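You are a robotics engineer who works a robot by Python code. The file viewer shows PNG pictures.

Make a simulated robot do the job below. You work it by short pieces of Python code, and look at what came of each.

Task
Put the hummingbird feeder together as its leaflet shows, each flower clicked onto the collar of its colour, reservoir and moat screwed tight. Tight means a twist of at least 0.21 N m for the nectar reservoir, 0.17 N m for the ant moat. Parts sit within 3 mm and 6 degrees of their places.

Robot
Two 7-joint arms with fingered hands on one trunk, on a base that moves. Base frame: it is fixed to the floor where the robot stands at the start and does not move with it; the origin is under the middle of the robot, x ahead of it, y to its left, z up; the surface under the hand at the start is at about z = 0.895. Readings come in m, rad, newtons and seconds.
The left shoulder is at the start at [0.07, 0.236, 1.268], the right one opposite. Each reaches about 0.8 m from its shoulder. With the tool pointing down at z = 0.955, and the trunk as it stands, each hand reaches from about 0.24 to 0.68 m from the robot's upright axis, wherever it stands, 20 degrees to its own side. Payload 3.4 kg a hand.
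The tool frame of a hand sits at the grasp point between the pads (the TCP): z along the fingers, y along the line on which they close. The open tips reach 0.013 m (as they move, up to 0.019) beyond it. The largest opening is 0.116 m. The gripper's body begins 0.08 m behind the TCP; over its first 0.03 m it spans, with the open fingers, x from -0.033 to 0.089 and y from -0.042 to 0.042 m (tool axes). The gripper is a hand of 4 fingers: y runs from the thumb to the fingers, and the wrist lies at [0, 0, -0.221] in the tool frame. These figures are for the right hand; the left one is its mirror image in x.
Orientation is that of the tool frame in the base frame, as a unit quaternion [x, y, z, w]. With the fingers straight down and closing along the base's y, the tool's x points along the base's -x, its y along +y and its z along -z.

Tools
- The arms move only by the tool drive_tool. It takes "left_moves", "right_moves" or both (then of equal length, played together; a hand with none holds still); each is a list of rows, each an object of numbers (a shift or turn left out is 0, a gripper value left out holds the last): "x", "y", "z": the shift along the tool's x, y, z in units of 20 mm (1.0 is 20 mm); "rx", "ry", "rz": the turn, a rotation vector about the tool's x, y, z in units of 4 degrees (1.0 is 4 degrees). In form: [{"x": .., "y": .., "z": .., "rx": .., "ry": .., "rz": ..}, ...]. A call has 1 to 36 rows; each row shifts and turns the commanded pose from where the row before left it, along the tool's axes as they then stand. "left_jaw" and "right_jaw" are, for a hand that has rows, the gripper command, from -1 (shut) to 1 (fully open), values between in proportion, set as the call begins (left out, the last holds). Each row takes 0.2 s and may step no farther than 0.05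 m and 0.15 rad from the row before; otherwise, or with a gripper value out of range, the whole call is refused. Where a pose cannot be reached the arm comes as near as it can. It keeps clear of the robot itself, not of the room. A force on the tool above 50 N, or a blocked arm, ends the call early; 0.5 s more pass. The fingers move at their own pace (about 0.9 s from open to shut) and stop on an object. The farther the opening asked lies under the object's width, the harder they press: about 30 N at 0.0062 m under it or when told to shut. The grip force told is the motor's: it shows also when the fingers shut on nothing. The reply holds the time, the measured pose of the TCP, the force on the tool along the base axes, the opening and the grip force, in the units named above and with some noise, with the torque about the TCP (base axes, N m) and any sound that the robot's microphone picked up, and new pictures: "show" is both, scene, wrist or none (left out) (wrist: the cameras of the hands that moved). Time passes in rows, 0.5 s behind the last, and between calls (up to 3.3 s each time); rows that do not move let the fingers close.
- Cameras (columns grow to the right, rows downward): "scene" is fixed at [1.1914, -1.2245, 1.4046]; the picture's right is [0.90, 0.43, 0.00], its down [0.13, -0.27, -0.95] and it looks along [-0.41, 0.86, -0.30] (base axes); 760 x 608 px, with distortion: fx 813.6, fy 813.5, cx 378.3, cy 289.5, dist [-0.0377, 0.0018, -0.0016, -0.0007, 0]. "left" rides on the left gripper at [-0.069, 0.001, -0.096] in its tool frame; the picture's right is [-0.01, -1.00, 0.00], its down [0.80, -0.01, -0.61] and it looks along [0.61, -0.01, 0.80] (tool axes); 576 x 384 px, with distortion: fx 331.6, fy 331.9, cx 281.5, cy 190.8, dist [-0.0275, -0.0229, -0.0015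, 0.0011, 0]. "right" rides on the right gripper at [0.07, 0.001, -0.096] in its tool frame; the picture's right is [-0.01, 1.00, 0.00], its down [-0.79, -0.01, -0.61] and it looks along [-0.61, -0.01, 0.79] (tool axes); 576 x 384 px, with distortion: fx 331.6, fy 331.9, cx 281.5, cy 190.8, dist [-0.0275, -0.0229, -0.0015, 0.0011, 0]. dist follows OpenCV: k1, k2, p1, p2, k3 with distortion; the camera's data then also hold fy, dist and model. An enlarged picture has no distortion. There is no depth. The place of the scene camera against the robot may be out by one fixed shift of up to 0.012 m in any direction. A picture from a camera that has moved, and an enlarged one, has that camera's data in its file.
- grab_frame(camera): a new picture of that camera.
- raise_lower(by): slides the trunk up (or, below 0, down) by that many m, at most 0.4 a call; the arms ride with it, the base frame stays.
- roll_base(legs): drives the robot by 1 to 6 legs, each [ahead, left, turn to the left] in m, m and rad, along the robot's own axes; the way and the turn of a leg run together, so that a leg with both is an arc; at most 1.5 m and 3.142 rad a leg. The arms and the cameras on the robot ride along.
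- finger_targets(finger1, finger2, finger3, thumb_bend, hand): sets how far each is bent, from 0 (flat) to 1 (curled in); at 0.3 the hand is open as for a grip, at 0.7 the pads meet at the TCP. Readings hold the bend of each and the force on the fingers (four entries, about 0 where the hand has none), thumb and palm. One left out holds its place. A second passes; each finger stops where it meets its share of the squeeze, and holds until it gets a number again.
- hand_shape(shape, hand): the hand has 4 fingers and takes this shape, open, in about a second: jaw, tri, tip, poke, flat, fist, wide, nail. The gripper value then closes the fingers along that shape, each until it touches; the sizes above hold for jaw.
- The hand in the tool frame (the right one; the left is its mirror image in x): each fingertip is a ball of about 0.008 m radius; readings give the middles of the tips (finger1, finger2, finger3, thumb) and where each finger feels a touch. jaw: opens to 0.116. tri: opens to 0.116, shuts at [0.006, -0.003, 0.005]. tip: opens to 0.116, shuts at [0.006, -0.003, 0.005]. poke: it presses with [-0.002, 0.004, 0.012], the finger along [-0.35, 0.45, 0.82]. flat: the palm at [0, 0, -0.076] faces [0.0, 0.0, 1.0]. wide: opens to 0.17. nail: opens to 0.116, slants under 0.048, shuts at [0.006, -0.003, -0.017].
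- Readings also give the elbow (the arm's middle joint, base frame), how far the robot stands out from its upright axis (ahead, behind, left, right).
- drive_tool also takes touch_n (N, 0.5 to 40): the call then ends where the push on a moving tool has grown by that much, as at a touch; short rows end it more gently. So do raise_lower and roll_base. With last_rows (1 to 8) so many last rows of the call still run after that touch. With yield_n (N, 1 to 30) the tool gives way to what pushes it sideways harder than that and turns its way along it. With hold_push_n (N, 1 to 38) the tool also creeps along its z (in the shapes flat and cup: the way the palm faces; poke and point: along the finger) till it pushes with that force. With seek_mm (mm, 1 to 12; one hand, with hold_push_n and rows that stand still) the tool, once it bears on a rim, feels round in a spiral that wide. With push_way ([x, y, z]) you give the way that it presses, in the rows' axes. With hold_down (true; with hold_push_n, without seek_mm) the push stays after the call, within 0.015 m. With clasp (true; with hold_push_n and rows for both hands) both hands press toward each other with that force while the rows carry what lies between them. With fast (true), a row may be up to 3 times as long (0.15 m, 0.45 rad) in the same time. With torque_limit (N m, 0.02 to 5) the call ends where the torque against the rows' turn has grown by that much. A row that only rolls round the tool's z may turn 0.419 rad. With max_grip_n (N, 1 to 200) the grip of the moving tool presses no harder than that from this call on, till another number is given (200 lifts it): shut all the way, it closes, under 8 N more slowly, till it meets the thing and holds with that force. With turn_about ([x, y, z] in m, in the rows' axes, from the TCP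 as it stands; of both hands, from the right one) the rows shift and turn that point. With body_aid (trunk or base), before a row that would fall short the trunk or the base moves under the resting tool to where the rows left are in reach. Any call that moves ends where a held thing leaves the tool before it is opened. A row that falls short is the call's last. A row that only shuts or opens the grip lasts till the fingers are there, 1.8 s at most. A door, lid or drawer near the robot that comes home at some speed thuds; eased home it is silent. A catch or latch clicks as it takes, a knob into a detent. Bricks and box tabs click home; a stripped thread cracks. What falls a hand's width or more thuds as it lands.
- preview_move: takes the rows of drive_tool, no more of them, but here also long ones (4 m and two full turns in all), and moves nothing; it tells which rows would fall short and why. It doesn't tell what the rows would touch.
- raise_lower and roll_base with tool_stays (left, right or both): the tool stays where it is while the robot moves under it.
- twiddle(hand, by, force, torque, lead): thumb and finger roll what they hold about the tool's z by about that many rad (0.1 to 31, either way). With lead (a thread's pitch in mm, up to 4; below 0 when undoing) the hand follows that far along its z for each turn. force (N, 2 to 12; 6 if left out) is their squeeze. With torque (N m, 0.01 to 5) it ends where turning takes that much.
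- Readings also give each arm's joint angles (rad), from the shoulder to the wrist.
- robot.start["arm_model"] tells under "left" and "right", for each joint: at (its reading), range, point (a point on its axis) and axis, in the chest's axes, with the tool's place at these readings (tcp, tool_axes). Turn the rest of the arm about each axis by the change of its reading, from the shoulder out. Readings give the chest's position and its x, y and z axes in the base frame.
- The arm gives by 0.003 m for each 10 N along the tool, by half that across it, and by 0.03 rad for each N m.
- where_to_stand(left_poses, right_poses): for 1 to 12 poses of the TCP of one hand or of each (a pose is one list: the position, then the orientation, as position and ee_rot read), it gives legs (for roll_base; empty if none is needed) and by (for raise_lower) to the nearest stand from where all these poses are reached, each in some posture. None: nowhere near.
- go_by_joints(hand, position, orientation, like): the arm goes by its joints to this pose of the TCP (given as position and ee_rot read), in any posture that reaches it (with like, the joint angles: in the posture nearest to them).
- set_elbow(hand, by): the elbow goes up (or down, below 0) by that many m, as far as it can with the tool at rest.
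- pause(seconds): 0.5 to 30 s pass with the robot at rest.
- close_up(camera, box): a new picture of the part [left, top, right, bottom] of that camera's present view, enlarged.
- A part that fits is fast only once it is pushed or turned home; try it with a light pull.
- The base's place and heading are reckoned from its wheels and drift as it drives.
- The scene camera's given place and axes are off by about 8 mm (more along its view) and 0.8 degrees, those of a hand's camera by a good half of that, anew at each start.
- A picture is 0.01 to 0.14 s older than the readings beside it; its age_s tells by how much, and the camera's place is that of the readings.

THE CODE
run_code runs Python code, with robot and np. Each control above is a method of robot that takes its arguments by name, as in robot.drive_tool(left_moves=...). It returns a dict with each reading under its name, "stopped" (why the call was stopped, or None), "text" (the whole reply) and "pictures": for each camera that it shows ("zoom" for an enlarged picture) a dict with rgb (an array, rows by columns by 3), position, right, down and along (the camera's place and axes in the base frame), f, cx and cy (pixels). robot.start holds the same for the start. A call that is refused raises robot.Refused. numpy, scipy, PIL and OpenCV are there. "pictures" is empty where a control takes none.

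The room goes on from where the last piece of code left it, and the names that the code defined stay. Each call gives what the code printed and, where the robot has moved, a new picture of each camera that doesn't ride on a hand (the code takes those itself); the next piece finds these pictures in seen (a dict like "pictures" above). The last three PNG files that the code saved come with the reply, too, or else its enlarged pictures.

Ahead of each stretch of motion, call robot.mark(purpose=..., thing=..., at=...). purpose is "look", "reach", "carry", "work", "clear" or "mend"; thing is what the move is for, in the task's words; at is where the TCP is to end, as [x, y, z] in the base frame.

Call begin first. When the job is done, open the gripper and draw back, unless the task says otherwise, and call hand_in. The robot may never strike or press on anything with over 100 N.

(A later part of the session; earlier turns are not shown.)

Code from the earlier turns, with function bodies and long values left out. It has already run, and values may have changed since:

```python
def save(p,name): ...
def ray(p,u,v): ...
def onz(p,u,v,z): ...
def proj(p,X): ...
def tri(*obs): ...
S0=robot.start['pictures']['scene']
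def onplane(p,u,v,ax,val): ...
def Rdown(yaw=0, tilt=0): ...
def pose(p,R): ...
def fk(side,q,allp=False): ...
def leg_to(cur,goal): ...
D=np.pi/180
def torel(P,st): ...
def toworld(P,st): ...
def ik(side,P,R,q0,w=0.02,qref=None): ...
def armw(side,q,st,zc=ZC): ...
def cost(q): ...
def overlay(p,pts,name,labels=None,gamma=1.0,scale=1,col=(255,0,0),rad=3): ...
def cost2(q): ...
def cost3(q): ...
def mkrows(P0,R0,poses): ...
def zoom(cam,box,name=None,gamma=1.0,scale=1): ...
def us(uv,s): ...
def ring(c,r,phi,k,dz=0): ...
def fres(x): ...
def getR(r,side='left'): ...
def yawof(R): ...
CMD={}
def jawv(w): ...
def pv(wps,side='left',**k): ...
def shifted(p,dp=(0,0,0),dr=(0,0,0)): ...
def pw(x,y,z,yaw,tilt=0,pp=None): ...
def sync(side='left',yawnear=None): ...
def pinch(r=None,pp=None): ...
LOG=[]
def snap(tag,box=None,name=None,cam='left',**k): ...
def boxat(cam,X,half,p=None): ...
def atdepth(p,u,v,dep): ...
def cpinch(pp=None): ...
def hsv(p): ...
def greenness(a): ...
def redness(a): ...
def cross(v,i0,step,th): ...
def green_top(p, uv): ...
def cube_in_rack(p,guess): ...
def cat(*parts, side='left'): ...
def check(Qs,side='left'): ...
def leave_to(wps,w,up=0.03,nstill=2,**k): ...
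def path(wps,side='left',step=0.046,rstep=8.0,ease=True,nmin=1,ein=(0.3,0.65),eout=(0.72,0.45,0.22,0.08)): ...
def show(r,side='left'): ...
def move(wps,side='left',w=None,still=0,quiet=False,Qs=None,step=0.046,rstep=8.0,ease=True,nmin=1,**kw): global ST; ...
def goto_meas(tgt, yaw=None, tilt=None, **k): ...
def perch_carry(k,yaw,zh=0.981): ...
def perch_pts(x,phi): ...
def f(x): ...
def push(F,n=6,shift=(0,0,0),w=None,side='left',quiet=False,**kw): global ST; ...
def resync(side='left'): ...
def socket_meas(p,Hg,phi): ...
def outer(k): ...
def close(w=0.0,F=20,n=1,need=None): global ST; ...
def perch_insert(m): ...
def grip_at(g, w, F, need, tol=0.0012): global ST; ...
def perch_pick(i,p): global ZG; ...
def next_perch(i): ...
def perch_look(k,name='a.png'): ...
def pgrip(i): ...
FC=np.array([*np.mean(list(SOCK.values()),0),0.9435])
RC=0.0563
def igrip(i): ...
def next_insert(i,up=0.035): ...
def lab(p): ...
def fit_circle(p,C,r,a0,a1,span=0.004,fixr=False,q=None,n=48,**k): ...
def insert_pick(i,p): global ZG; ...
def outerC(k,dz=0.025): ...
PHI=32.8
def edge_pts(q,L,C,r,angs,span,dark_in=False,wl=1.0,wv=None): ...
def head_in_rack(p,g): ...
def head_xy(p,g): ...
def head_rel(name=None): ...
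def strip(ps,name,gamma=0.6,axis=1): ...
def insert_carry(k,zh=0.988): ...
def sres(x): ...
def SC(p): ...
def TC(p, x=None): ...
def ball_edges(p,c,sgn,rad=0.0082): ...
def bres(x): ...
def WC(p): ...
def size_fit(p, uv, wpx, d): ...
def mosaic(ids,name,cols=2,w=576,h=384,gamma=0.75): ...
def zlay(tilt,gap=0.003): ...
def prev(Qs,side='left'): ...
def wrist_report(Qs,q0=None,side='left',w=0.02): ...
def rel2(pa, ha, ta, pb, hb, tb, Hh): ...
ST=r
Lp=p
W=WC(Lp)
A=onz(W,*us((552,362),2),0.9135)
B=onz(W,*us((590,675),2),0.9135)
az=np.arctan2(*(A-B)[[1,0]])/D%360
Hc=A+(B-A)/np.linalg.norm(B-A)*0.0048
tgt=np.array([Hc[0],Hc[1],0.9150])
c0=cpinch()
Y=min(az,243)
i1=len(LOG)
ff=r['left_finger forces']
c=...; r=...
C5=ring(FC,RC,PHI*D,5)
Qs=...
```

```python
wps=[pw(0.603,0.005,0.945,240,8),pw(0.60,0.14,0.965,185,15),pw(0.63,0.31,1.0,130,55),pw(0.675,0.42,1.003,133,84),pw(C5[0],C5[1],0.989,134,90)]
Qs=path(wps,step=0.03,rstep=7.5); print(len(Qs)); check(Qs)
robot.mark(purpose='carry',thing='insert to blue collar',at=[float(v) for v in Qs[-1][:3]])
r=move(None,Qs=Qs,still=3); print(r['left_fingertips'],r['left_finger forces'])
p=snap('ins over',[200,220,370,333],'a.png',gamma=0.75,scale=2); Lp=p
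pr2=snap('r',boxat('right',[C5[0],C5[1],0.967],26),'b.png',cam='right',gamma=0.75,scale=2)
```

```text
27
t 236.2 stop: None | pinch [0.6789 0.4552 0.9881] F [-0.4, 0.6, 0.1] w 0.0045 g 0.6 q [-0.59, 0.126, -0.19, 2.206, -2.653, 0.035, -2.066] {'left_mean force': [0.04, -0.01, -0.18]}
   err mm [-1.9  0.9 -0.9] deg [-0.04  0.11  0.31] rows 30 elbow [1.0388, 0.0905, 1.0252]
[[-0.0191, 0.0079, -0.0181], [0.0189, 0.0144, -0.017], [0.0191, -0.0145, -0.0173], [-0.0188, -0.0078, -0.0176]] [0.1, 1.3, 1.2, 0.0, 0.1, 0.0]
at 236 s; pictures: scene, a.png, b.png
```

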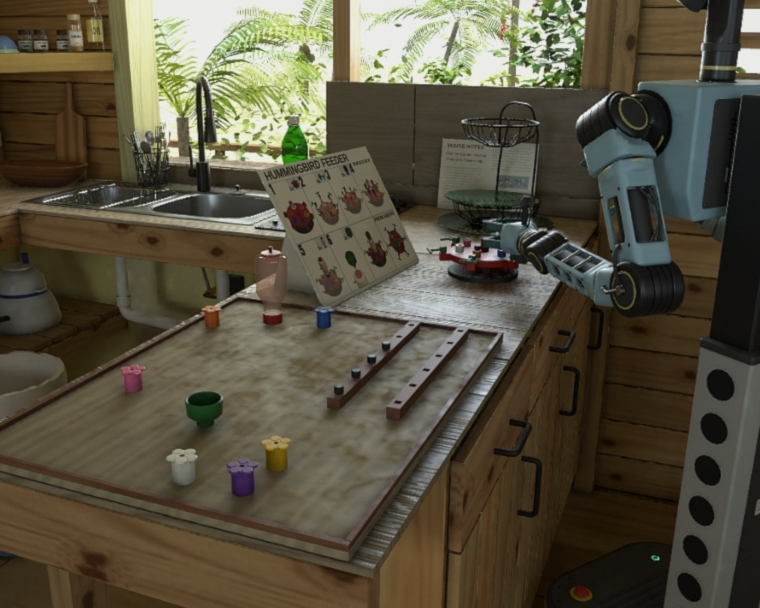

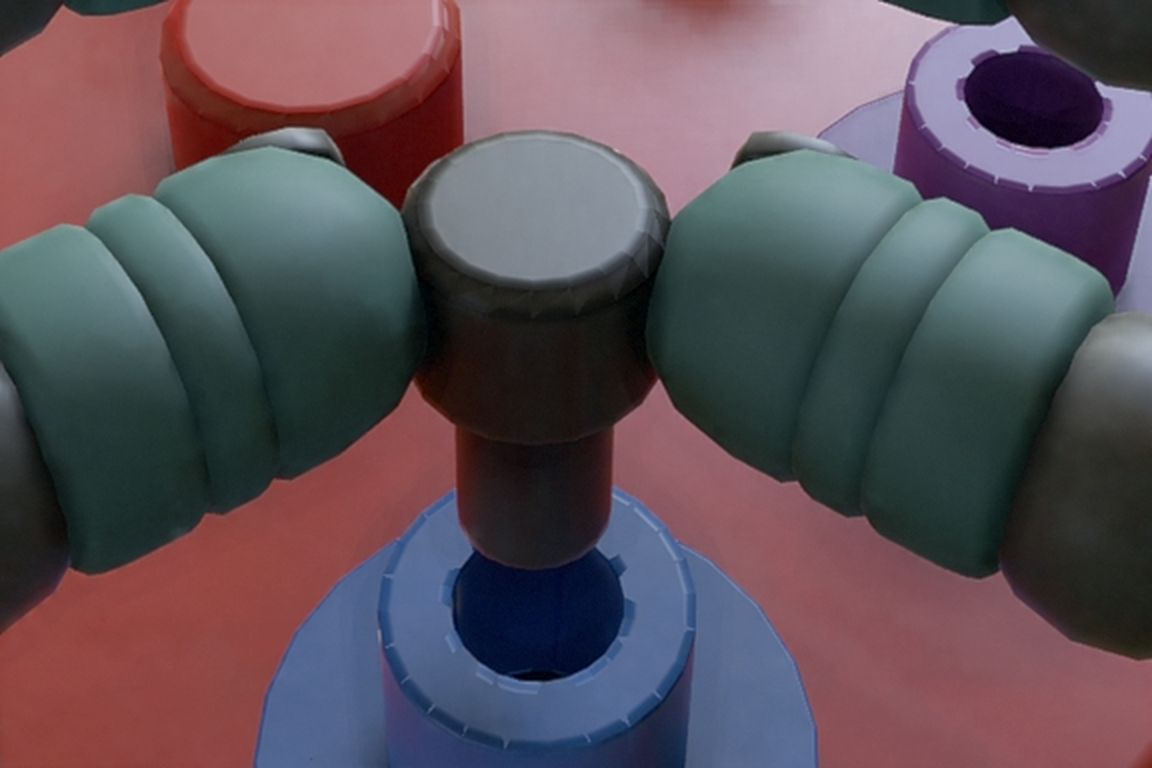

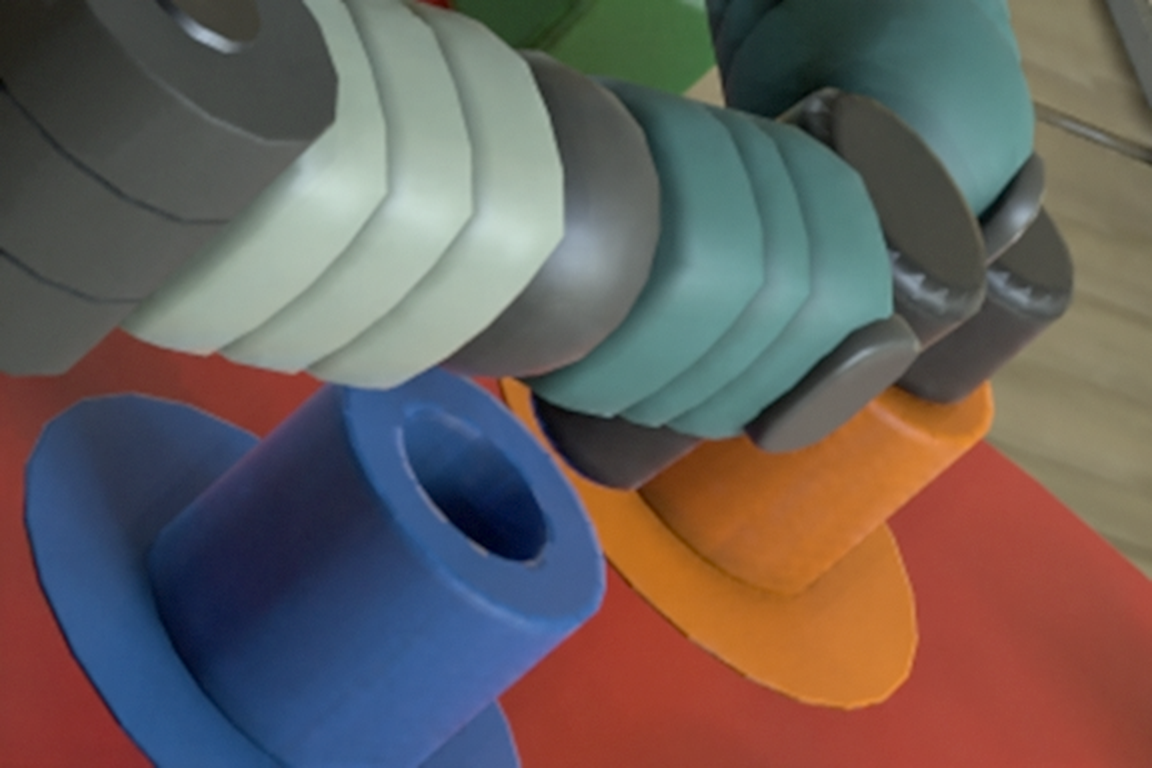

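```python
W=WC(Lp); Hh=onz(W,*us((538,610),2),0.960); print(Hh)
d=rel2(W,us((538,610),2),us((535,511),2),pr2,us((474,483),2),us((582,420),2),Hh); print(d*1000)
assert np.linalg.norm(d[:2])<0.004
c0=cpinch(); c=c0-np.array([d[0],d[1],0])
Qs=path([pw(c[0],c[1],c0[2]-0.002,134,90),pw(c[0],c[1],c0[2]-d[2]+0.0015,134,90)],step=0.0028,ease=False); check(Qs); print(len(Qs))
robot.mark(purpose='carry',thing='insert into blue collar',at=[float(v) for v in Qs[-1][:3]])
r=move(None,Qs=Qs,still=1)
p=snap('ins in',[200,220,370,333],'a.png',gamma=0.75,scale=2)
pr2=snap('r',boxat('right',[C5[0],C5[1],0.967],26),'b.png',cam='right',gamma=0.75)
```

```text
[0.6789 0.4553 0.96  ]
[-1.1948  1.0179  7.4762]
3
t 237.2 stop: None | pinch [0.6821 0.4528 0.9833] F [0.3, 0.2, 1.1] w 0.0045 g 1.0 q [-0.593, 0.14, -0.194, 2.19, -2.646, 0.009, -2.063] {}
   err mm [ 0.2 -0.4  0.3] deg [-0.01  0.18  0.12] rows 4 elbow [1.035, 0.089, 1.027]
at 237 s; pictures: scene, a.png, b.png
```

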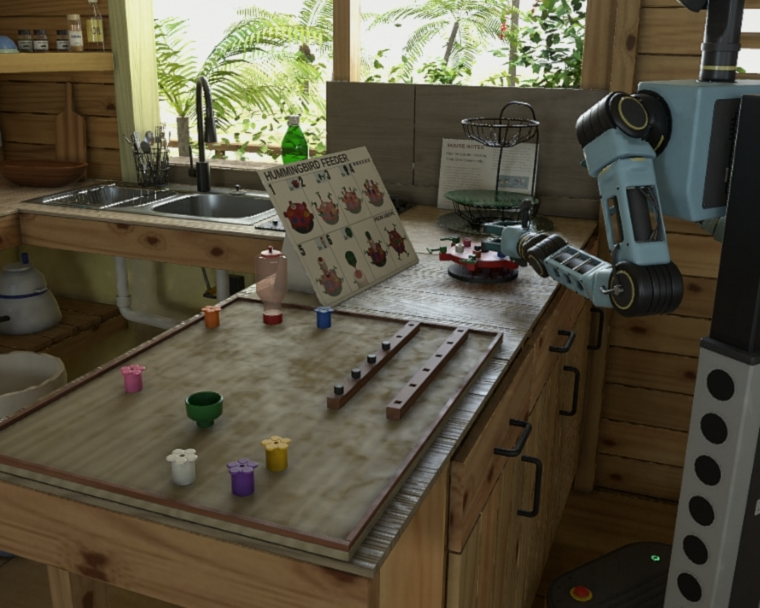

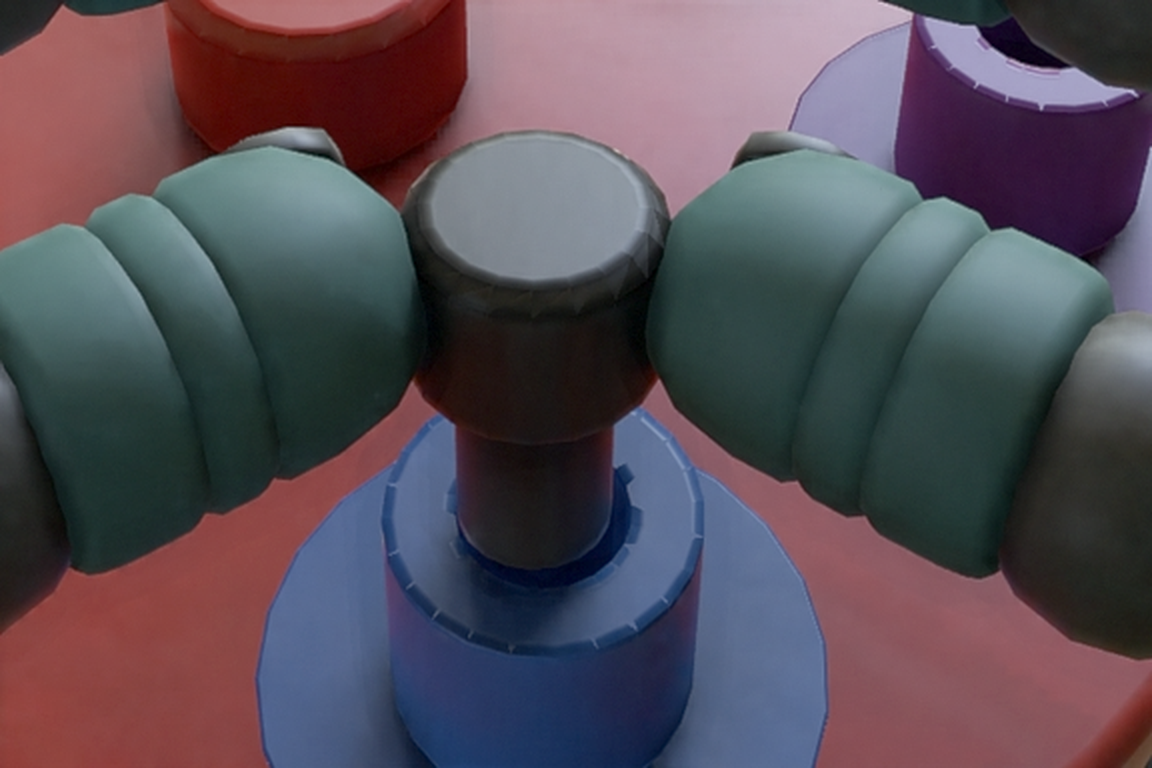

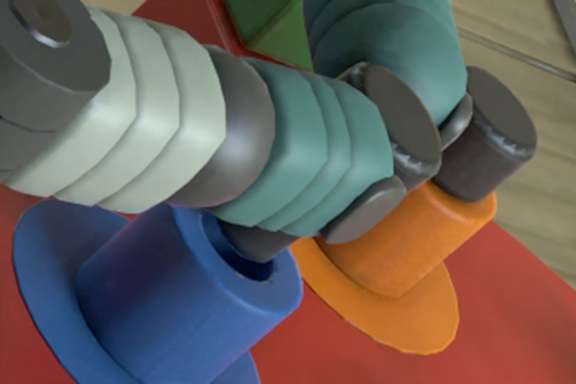

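```python
Lp=LOG[-2]; W=WC(Lp); Hh=onz(W,*us((543,516),2),0.960); print(Hh)
d=rel2(W,us((543,516),2),us((535,511),2),pr2,(237,241.5),(242,228),Hh); print(d*1000)
assert np.linalg.norm(d[:2])<0.003
c0=cpinch(); c=c0-np.array([d[0],d[1],0])*0.8
Qs=path([pw(c[0],c[1],c0[2]-0.001,134,90),pw(c[0],c[1],c0[2]-d[2]-0.0075,134,90)],step=0.0025,ease=False); check(Qs); print(len(Qs))
r=move(None,Qs=Qs,still=1,touch_n=5); print(r['left_finger forces'])
p=snap('ins in',[200,220,370,333],'a.png',gamma=0.75)
pr2=snap('r',boxat('right',[C5[0],C5[1],0.967],26),'b.png',cam='right',gamma=0.75)
```

```text
[0.68   0.4556 0.96  ]
[ 0.1272 -0.7996  1.3706]
4
t 238.4 stop: None | pinch [0.6811 0.4535 0.9725] F [0.4, 0.0, -0.4] w 0.0045 g 0.9 q [-0.585, 0.152, -0.206, 2.155, -2.644, -0.024, -2.061] {}
   err mm [-0.7 -0.3 -1.7] deg [-0.01  0.18  0.12] rows 5 elbow [1.0316, 0.0848, 1.0255]
[0.0, 1.4, 1.3, 0.1, 0.1, 0.0]
at 239 s; pictures: scene, a.png, b.png
```

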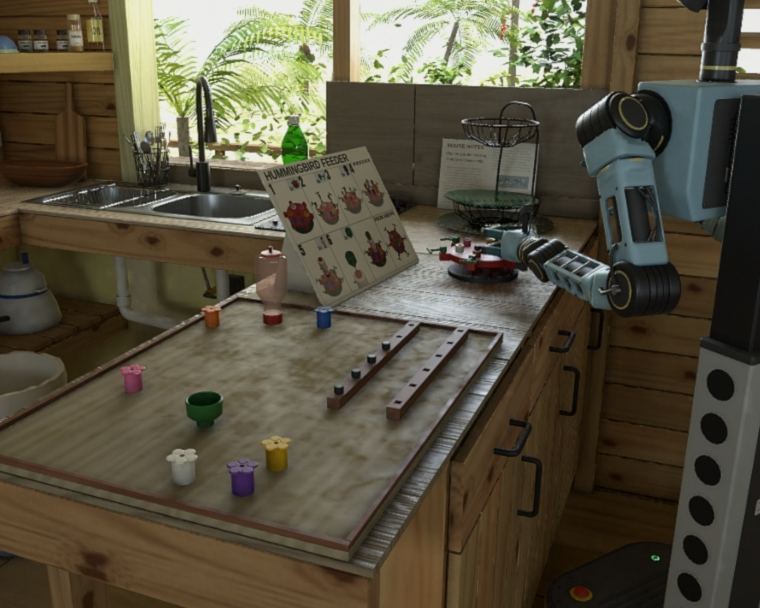

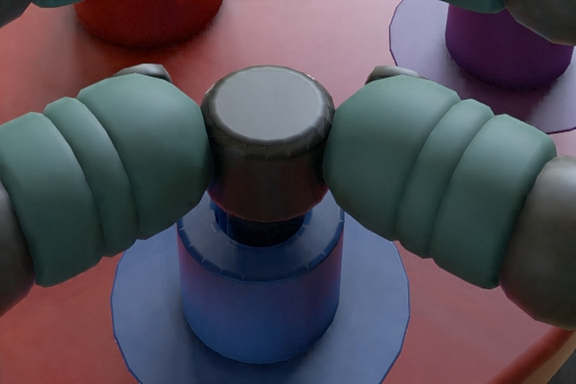

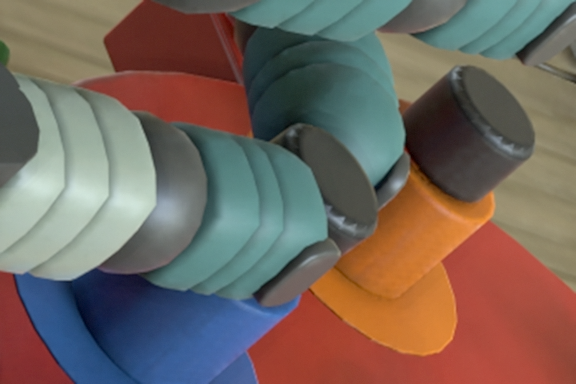

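```python
c=cpinch(); g=igrip(2); print(g)
YR=274.6
best=None
for mid in [[pw(0.675,0.42,1.01,130,75),pw(0.66,0.28,1.01,135,30),pw(0.655,0.08,0.99,215,10)],
            [pw(0.675,0.42,1.01,122,78),pw(0.65,0.30,1.01,115,30),pw(0.655,0.10,0.99,200,9)]]:
    wps=[pw(c[0],c[1],c[2]+0.022,134,88)]+mid+[pw(g[0],g[1]+0.012,0.965,268,8),pw(g[0],g[1],0.947,YR,8)]
    Qs=cat(('still',3),(wps,dict(step=0.046,rstep=8.2))); t=prev(Qs[:36]) if len(Qs)<=36 else prev(Qs[3:]); print(len(Qs),t[:150])
    if best is None and t.startswith('every'): best=Qs
```

```text
[ 0.6666 -0.105   0.929 ]
32 left hand would fall short: row 8, 9, 10, 11 (row 8: joint 4 at its end (1 is at the shoulder); short by 0.014 m and 0.105 rad; another posture of the
36 every row is in reach
left fingertips at the last pose, as now bent (base frame): [[0.677, -0.141, 0.952], [0.68, -0.104, 0.946], [0.653, -0.106, 0.94
at 239 s; pictures: scene
```

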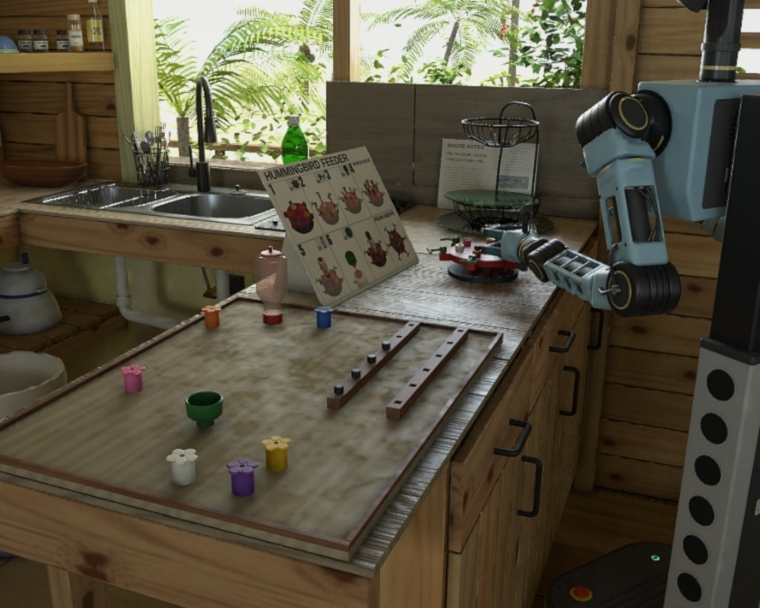

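```python
Q1=cat(('still',3),([pw(c[0],c[1]-0.002,c[2]+0.024,133,88)],dict(step=0.009,ease=False)))
robot.mark(purpose='clear',thing='insert in blue collar',at=[float(v) for v in Q1[-1][:3]])
r=move(None,Qs=Q1,w=0.027)
pr2=snap('r',boxat('right',[C5[0],C5[1],0.967],32),'c.png',cam='right',gamma=0.75)
wps=[pw(0.675,0.42,1.01,122,78),pw(0.65,0.30,1.01,115,30),pw(0.655,0.10,0.99,200,9),pw(g[0],g[1]+0.012,0.965,268,8),pw(g[0],g[1],0.947,YR,8)]
Qs=path(wps,step=0.046,rstep=8.2); print(len(Qs)); check(Qs)
robot.mark(purpose='reach',thing='insert',at=[float(v) for v in Qs[-1][:3]])
r=move(None,Qs=Qs,still=2)
p=snap('ins hover',[200,170,360,277],'a.png',gamma=0.75,scale=2); Lp=p
ps=snap('s',boxat('scene',[g[0],g[1],0.935],22,SC(S0)),'b.png',cam='scene',gamma=0.75)
```

```text
t 240.9 stop: None | pinch [0.6821 0.4512 0.9973] F [-0.1, -0.1, -0.5] w 0.0266 g 0.1 q [-0.607, 0.094, -0.159, 2.265, -2.541, 0.143, -2.185] {}
   err mm [ 0.3 -0.6 -0.9] deg [-0.17  0.04 -0.01] rows 6 elbow [1.0464, 0.0965, 1.0256]
32
t 248.5 stop: None | pinch [ 0.6671 -0.1045  0.9459] F [-0.7, -0.3, -0.1] w 0.0269 g 0.2 q [-0.747, 0.611, 1.127, 1.775, -2.334, 1.77, -0.065] {'left_mean force': [0.09, -0.19, -0.02]}
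   err mm [ 0.4  0.6 -1.2] deg [ 0.2   0.16 -0.06] rows 34 elbow [0.9655, -0.0369, 1.1042]
at 248 s; pictures: scene, c.png, a.png, b.png
```

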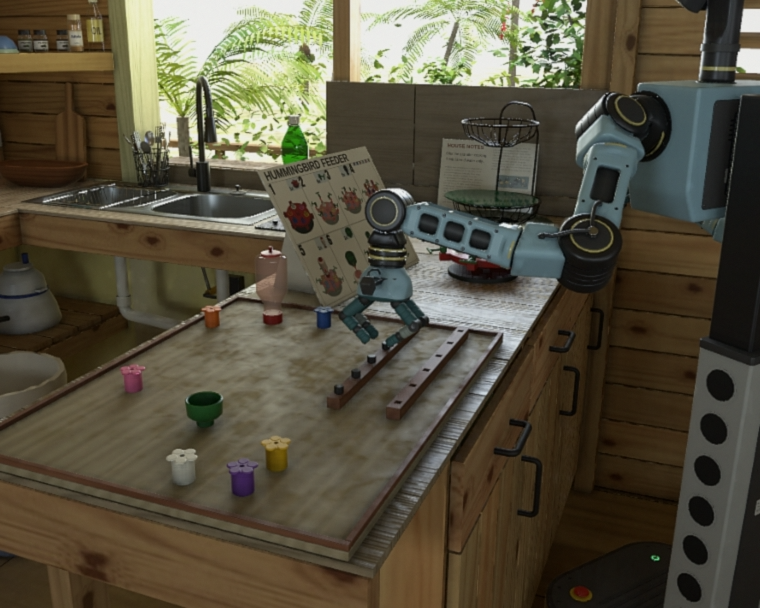

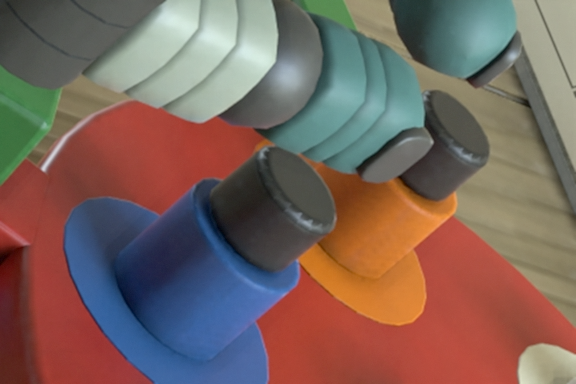

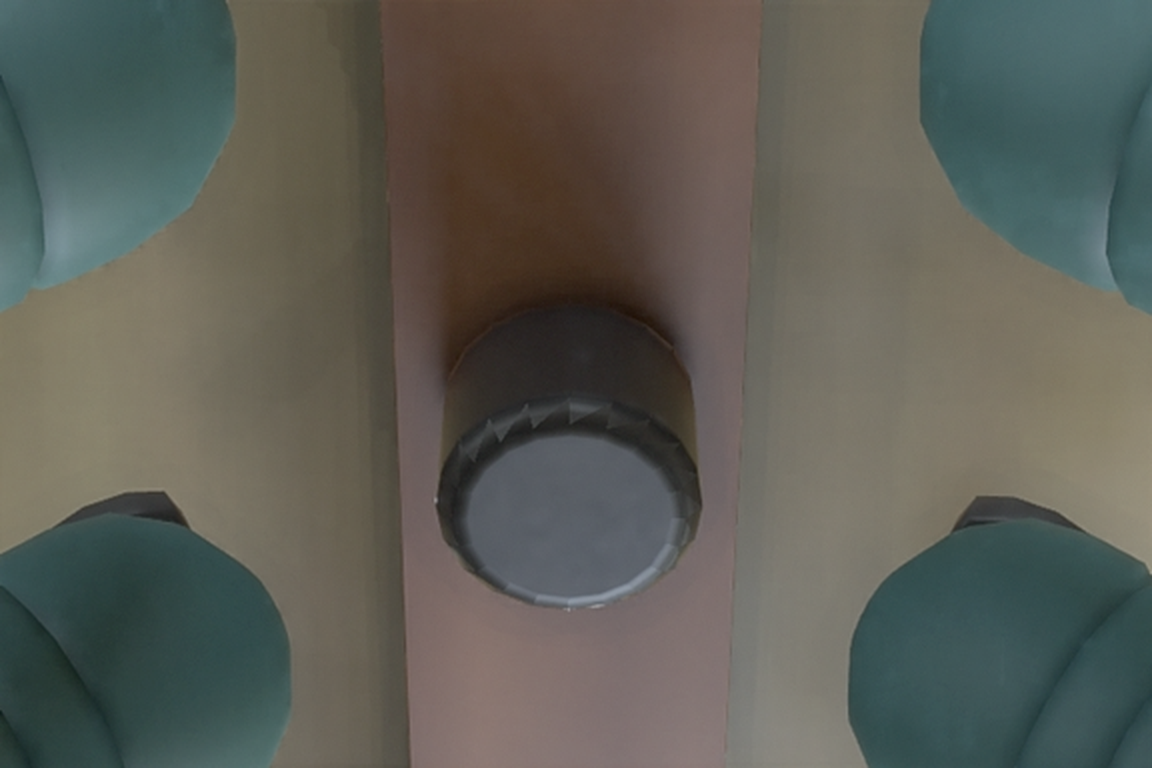

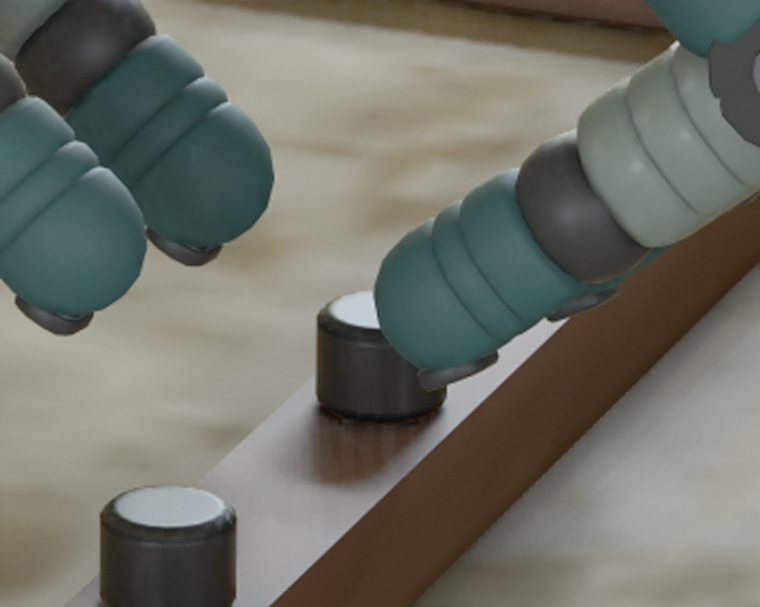

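```python
W=WC(Lp)
for z in [0.9335,0.935]: print(onz(W,*us((569,517),2),z), np.linalg.norm(onz(W,*us((437,503),2),z-0.0011)-onz(W,*us((702,503),2),z-0.0011)))
print(head_in_rack(Lp,g))
Sp=SC(LOG[-1]); tips=np.array(ST['left_position'])+getR(ST,'left').apply(np.array(ST['left_fingertips']))
print([np.round(proj(Sp,t)) for t in tips], proj(Sp,onz(W,*us((569,517),2),0.9335)))
```

```text
[ 0.6673 -0.1055  0.9335] 0.01447475956301122
[ 0.6673 -0.1067  0.935 ] 0.014261950402673687
(array([ 0.6672, -0.1046,  0.9315]), np.float64(0.007251733952914141), 0.05562379013926942, array([[ 0.6745, -0.1046,  0.9315],
       [ 0.6745, -0.1041,  0.9315],
       [ 0.6744, -0.1036,  0.9315],
       [ 0.6743, -0.1031,  0.9315],
       [ 0.6742, -0.1026,  0.9315],
       [ 0.6741, -0.1021,  0.9315],
       [ 0.6739, -0.1016,  0.9315],
       [ 0.6736, -0.1012,  0.9315],
       [ 0.6732, -0.1008,  0.9315],
       [ 0.673 , -0.1004,  0.9315],
       [ 0.6727, -0.0999,  0.9315],
       [ 0.6725, -0.0995,  0.9315],
       [ 0.672 , -0.0992,  0.9315],
       [ 0.6716, -0.0989,  0.9315],
       [ 0.6712, -0.0986,  0.9315],
       [ 0.6708, -0.0983,  0.9315],
       [ 0.6704, -0.098 ,  0.9315],
       [ 0.6699, -0.0978,  0.9315],
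       [ 0.6694, -0.0977,  0.9315],
       [ 0.6689, -0.0974,  0.9315],
       [ 0.6684, -0.0973,  0.9315],
       [ 0.6679, -0.0972,  0.9315],
       [ 0.6674, -0.0973,  0.9315],
       [ 0.6669, -0.0973,  0.9315],
       [ 0.6664, -0.0973,  0.9315],
       [ 0.6659, -0.0974,  0.9315],
       [ 0.6654, -0.0976,  0.9315],
       [ 0.6649, -0.0978,  0.9315],
       [ 0.6643, -0.0978,  0.9315],
       [ 0.6639, -0.098 ,  0.9315],
       [ 0.6635, -0.0984,  0.9315],
       [ 0.6631, -0.0986,  0.9315],
       [ 0.6626, -0.0989,  0.9315],
       [ 0.6622, -0.0992,  0.9315],
       [ 0.6619, -0.0997,  0.9315],
       [ 0.6617, -0.1001,  0.9315],
       [ 0.6613, -0.1004,  0.9315],
       [ 0.6609, -0.1008,  0.9315],
       [ 0.6608, -0.1013,  0.9315],
       [ 0.6607, -0.1018,  0.9315],
       [ 0.6605, -0.1023,  0.9315],
       [ 0.6602, -0.1027,  0.9315],
       [ 0.66  , -0.1032,  0.9315],
       [ 0.66  , -0.1037,  0.9315],
       [ 0.6599, -0.1043,  0.9315],
       [ 0.66  , -0.1048,  0.9315],
       [ 0.6599, -0.1053,  0.9315],
       [ 0.66  , -0.1058,  0.9315]]))
[array([452., 305.]), array([571., 245.]), array([202., 191.]), array([ 68., 256.])] [385.3275 318.595 ]
at 248 s; pictures: none, as the robot has not moved
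```

```python
def grab_insert(tgt):
    c=cpinch()+np.asarray(tgt)-pinch(); c0=cpinch()
    Qs=path([pw(c[0],c[1],c0[2]-0.007,YR,8),pw(*c,YR,8)],step=0.006,ease=False)
    robot.mark(purpose='reach',thing='insert',at=[float(v) for v in Qs[-1][:3]])
    r=move(None,Qs=Qs,still=1)
    r=close(0.0,1,n=1,need=0.3)
    ff=r['left_finger forces']; gap=r['left_fingertips'][1][1]-r['left_fingertips'][2][1]
    print('gap',gap); return min(ff[1],ff[2])>0.5 and 0.024<gap<0.031
ok=grab_insert([0.6673,-0.1058,0.9305]); print(ok)
p=snap('ins grip',[220,210,340,290],'a.png',gamma=0.75)
ps=snap('s',boxat('scene',[g[0],g[1],0.935],18,SC(S0)),'b.png',cam='scene',gamma=0.75)
```

```text
t 249.4 stop: None | pinch [ 0.6676 -0.1072  0.9311] F [-0.7, 0.1, 0.2] w 0.0269 g 0.0 q [-0.744, 0.604, 1.1, 1.742, -2.346, 1.728, -0.073] {}
   err mm [ 0.6 -0.8 -0.6] deg [ 0.2   0.16 -0.06] rows 4 elbow [0.9669, -0.0364, 1.1027]
t 251.0 stop: None | pinch [ 0.6668 -0.1066  0.9307] F [-0.2, -0.4, 0.4] w 0.0033 g 1.0 q [-0.742, 0.604, 1.098, 1.742, -2.346, 1.726, -0.073] {'left_mean force': [-0.01, -0.2, 0.32]}
   tips [[-0.0176, 0.0078, -0.0178], [0.019, 0.0142, -0.0164], [0.0184, -0.0137, -0.017], [-0.0189, -0.0067, -0.0172]] [0.0, 1.1, 1.2, 0.1, 0.0, 0.1]
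gap 0.0279
True
at 251 s; pictures: scene, a.png, b.png
```

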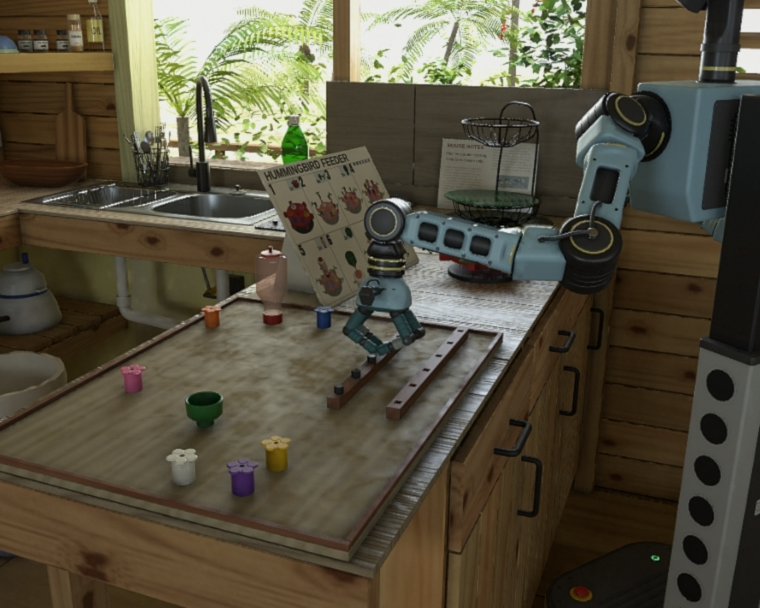

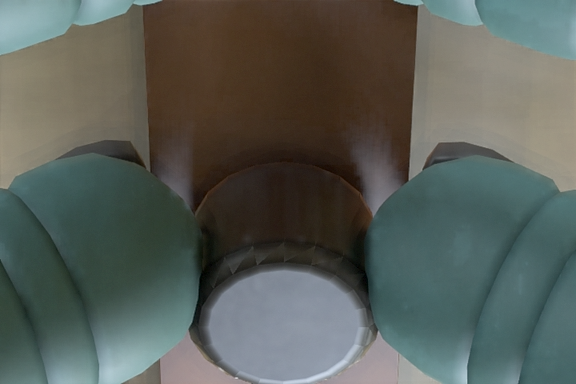

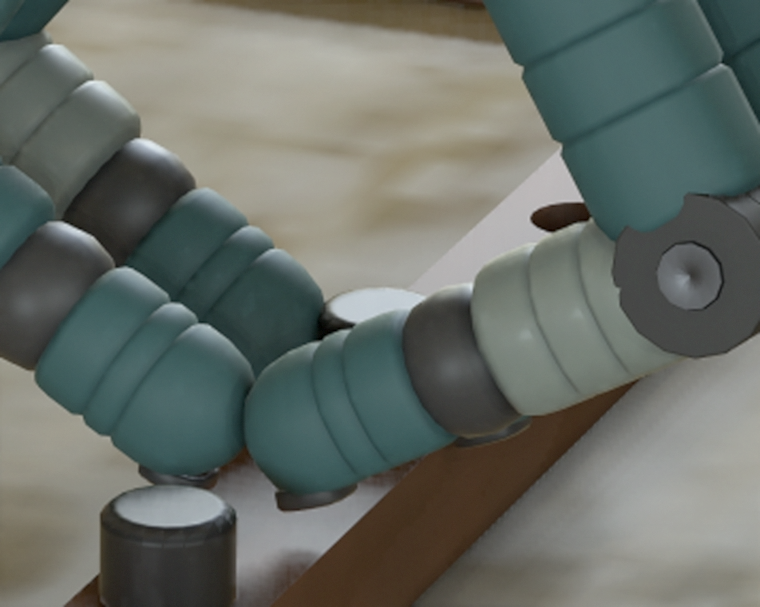

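```python
def carry_insert(k,zh=0.9895,Y=YR,off=(0,-0.002)):
    c=cpinch(); C=ring(FC,RC,PHI*D,k)[:2]+np.array(off)
    a=[pw(c[0],c[1],c[2]+0.008,YR,8),pw(c[0],c[1],c[2]+0.020,YR,8)]
    Q1=path(a,step=0.007,ease=False)
    keep=dict(CMD['left']); CMD['left']=dict(P=Q1[-1][:3].copy(),R=Rdown(YR,8),yaw=YR,tilt=8)
    wps=[pw(c[0]-0.002,c[1]+0.025,0.966,YR,8),pw(0.5*(c[0]+C[0]),0.2,0.985,0.5*(YR+Y),8),pw(C[0],C[1]-0.06,1.002,Y,8),pw(C[0],C[1],zh,Y,8)]
    Q2=path(wps,step=0.034); CMD['left']=keep
    Qs=np.vstack([Q1,Q2]); check(Qs); print(len(Qs))
    robot.mark(purpose='carry',thing='insert to collar',at=[float(v) for v in Qs[-1][:3]])
    r=move(None,Qs=Qs,still=3); print(r['left_fingertips'],r['left_finger forces'])
    p=snap('ins over',[210,185,350,278],'a.png',gamma=0.75,scale=2)
    pr=snap('r',boxat('right',[C[0],C[1],0.967],24),'b.png',cam='right',gamma=0.75,scale=2)
    return p,pr
Lp,pr2=carry_insert(2)
```

```text
25
t 257.3 stop: None | pinch [0.5804 0.5029 0.9886] F [0.4, 0.4, -0.1] w 0.0033 g 0.6 q [1.107, 0.442, -1.073, 1.307, -2.087, 1.85, 1.356] {'left_mean force': [0.07, 0.12, 0.02]}
   err mm [-0.1 -0.8 -0.9] deg [-0.04  0.09  0.19] rows 28 elbow [0.6958, 0.231, 1.1645]
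[[-0.0176, 0.0078, -0.0178], [0.0184, 0.0131, -0.0181], [0.0196, -0.0136, -0.0178], [-0.0189, -0.0067, -0.0172]] [0.0, 1.0, 1.1, 0.1, 0.0, 0.0]
at 257 s; pictures: scene, a.png, b.png
```

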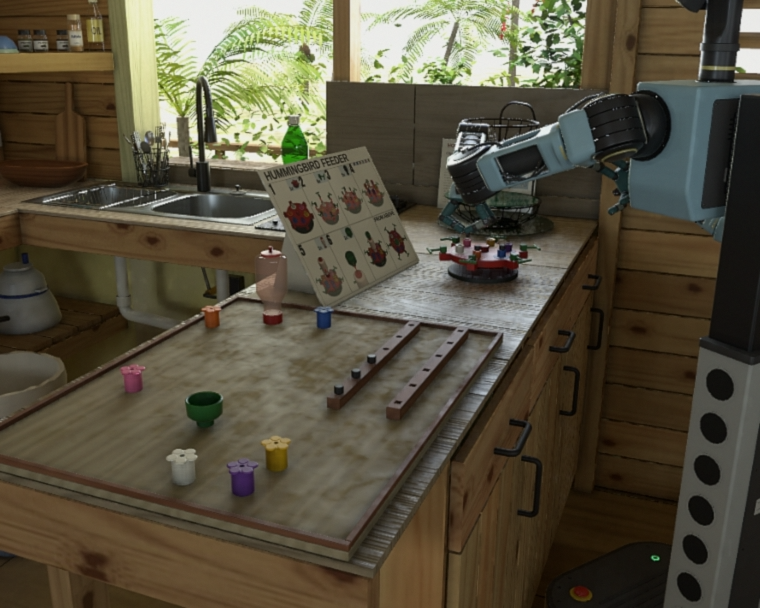

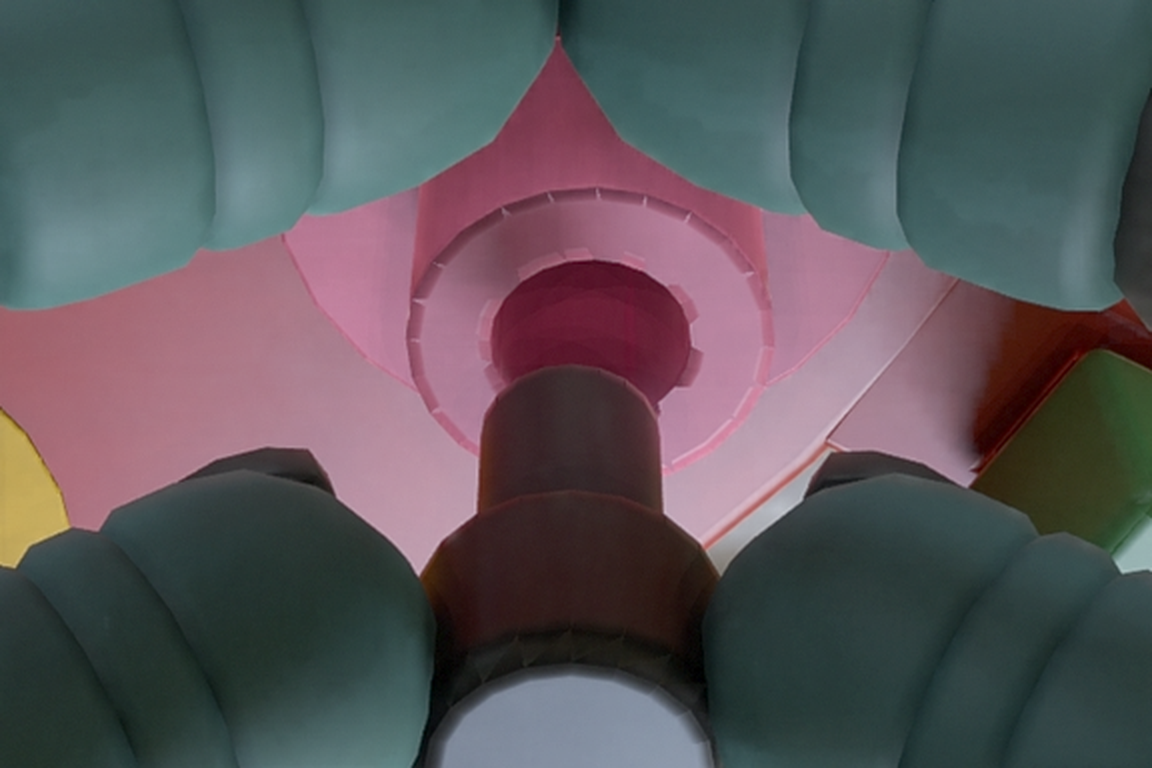

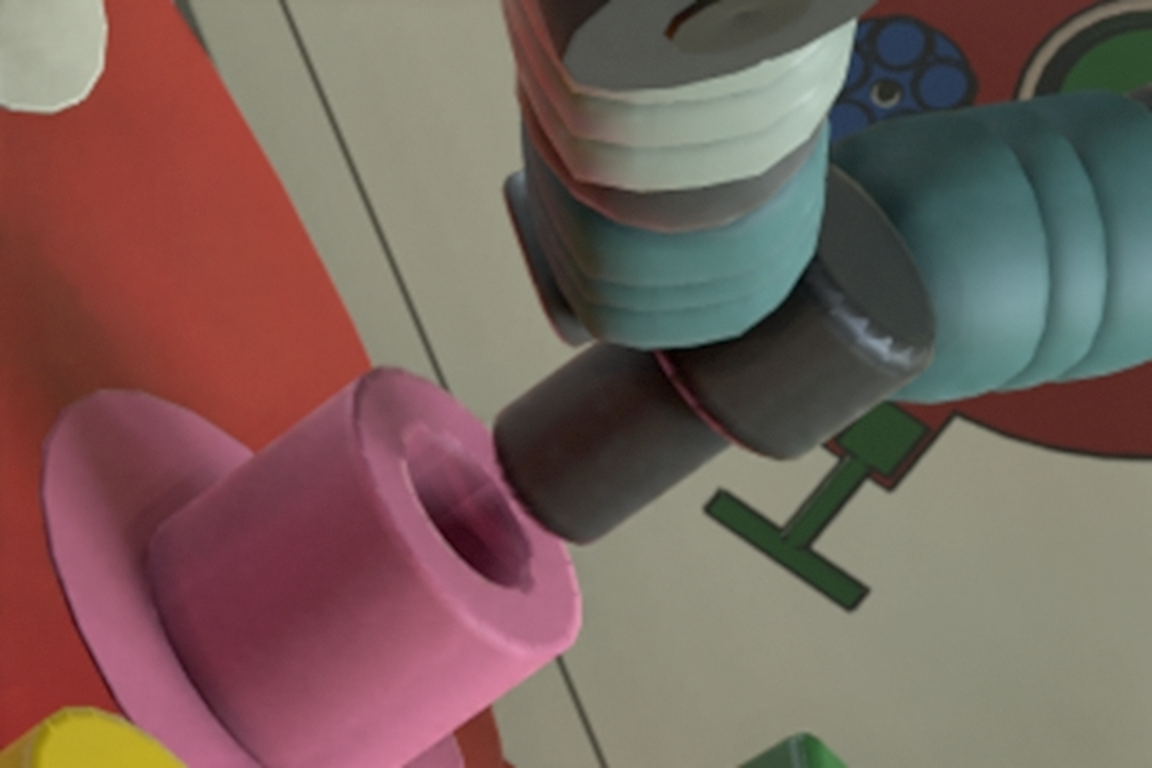

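```python
def lower_insert(Lp,pr2,hl,tl,hr,tr,depth=0.009,Y=YR):
    W=WC(Lp); Hh=onz(W,*us(hl,2),0.960)
    d=rel2(W,us(hl,2),us(tl,2),pr2,us(hr,2),us(tr,2),Hh); print('hole',Hh,'tip-hole',d*1000,'tip-pinch',(Hh+d-pinch())*1000)
    assert np.linalg.norm(d[:2])<0.005
    c0=cpinch(); c=c0-np.array([d[0],d[1],0])+0.5*np.r_[(pinch()-c0)[:2],0]
    Qs=path([pw(c[0],c[1],c0[2]-0.002,Y,8),pw(c[0],c[1],c0[2]-d[2]-depth,Y,8)],step=0.003,ease=False); check(Qs)
    robot.mark(purpose='carry',thing='insert into collar',at=[float(v) for v in Qs[-1][:3]])
    r=move(None,Qs=Qs,still=1,touch_n=5); print(r['left_finger forces'])
    p=snap('ins in',[210,200,350,293],'a.png',gamma=0.75)
    pr=snap('r',boxat('right',[Hh[0],Hh[1],0.967],24),'b.png',cam='right',gamma=0.75)
lower_insert(Lp,pr2,(591,342),(570,437),(467,508),(541,477))
```

```text
hole [0.5791 0.5061 0.96  ] tip-hole [1.0097 1.8522 5.6569] tip-pinch [ -0.2943   5.033  -22.9157]
t 258.9 stop: None | pinch [0.5788 0.5018 0.9753] F [0.4, 0.7, 0.1] w 0.0033 g 0.5 q [1.087, 0.447, -1.084, 1.297, -2.098, 1.82, 1.346] {}
   err mm [-0.6  0.4  0.4] deg [-0.04  0.09  0.19] rows 7 elbow [0.6944, 0.2263, 1.1592]
[0.0, 1.1, 1.0, 0.0, 0.0, 0.1]
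at 259 s; pictures: scene, a.png, b.png
```

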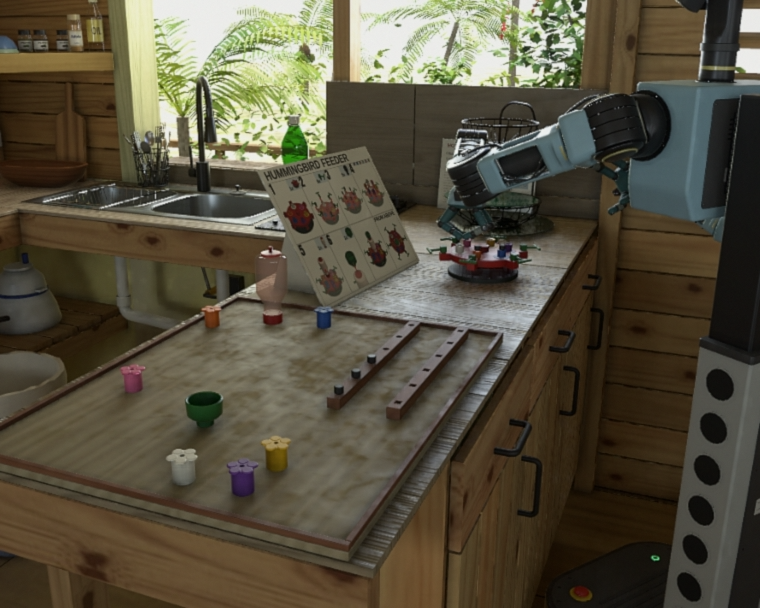

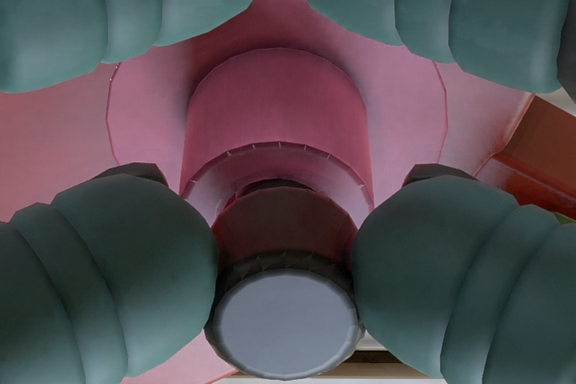

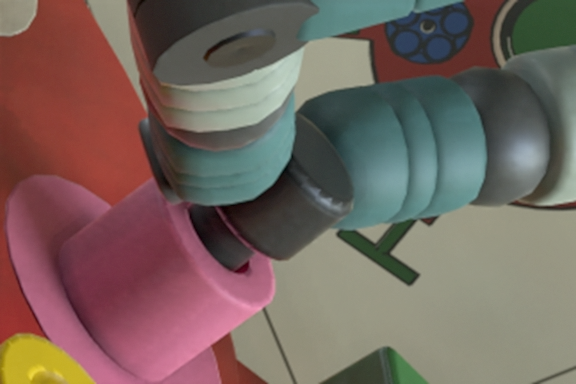

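```python
def release_to_rack(i,Y=YR):
    c=cpinch(); g=igrip(i)+np.array([0.0005,0.0012,0])
    Q1=cat(('still',3),([pw(c[0],c[1],c[2]+0.018,Y,8)],dict(step=0.009,ease=False)))
    robot.mark(purpose='clear',thing='insert in collar',at=[float(v) for v in Q1[-1][:3]])
    r=move(None,Qs=Q1,w=0.026,quiet=True)
    snap('r',boxat('right',[c[0],c[1],0.967],32),'c.png',cam='right',gamma=0.75)
    wps=[pw(c[0]+0.005,c[1]-0.05,1.003,Y,8),pw(0.5*(c[0]+g[0]),0.15,0.99,YR,8),pw(g[0]-0.002,g[1]+0.03,0.962,YR,8),pw(g[0],g[1],0.946,YR,8)]
    Qs=path(wps,step=0.046); check(Qs)
    robot.mark(purpose='reach',thing='insert',at=[float(v) for v in Qs[-1][:3]])
    r=move(None,Qs=Qs,still=2)
    p=snap('ins hover',[200,170,360,277],'a.png',gamma=0.75)
    h=head_in_rack(p,igrip(i)); print('head',h[:3],'nominal',igrip(i))
    return p,h[0]
Lp,h=release_to_rack(3)
```

```text
t 266.3 stop: None | pinch [ 0.6716 -0.166   0.9449] F [0.6, 0.7, 0.2] w 0.0254 g 0.2 q [0.927, 2.14, -1.759, 1.564, -1.311, 0.857, -0.019] {'left_mean force': [0.11, -0.21, 0.02]}
   err mm [-0.4 -0.4 -1.1] deg [0.04 0.01 0.19] rows 21 elbow [0.899, -0.0757, 1.3388]
head (array([ 0.6714, -0.1664,  0.9315]), np.float64(0.007254702570999617), 0.06549183702811434) nominal [ 0.6716 -0.1668  0.929 ]
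at 266 s; pictures: scene, c.png, a.png
```

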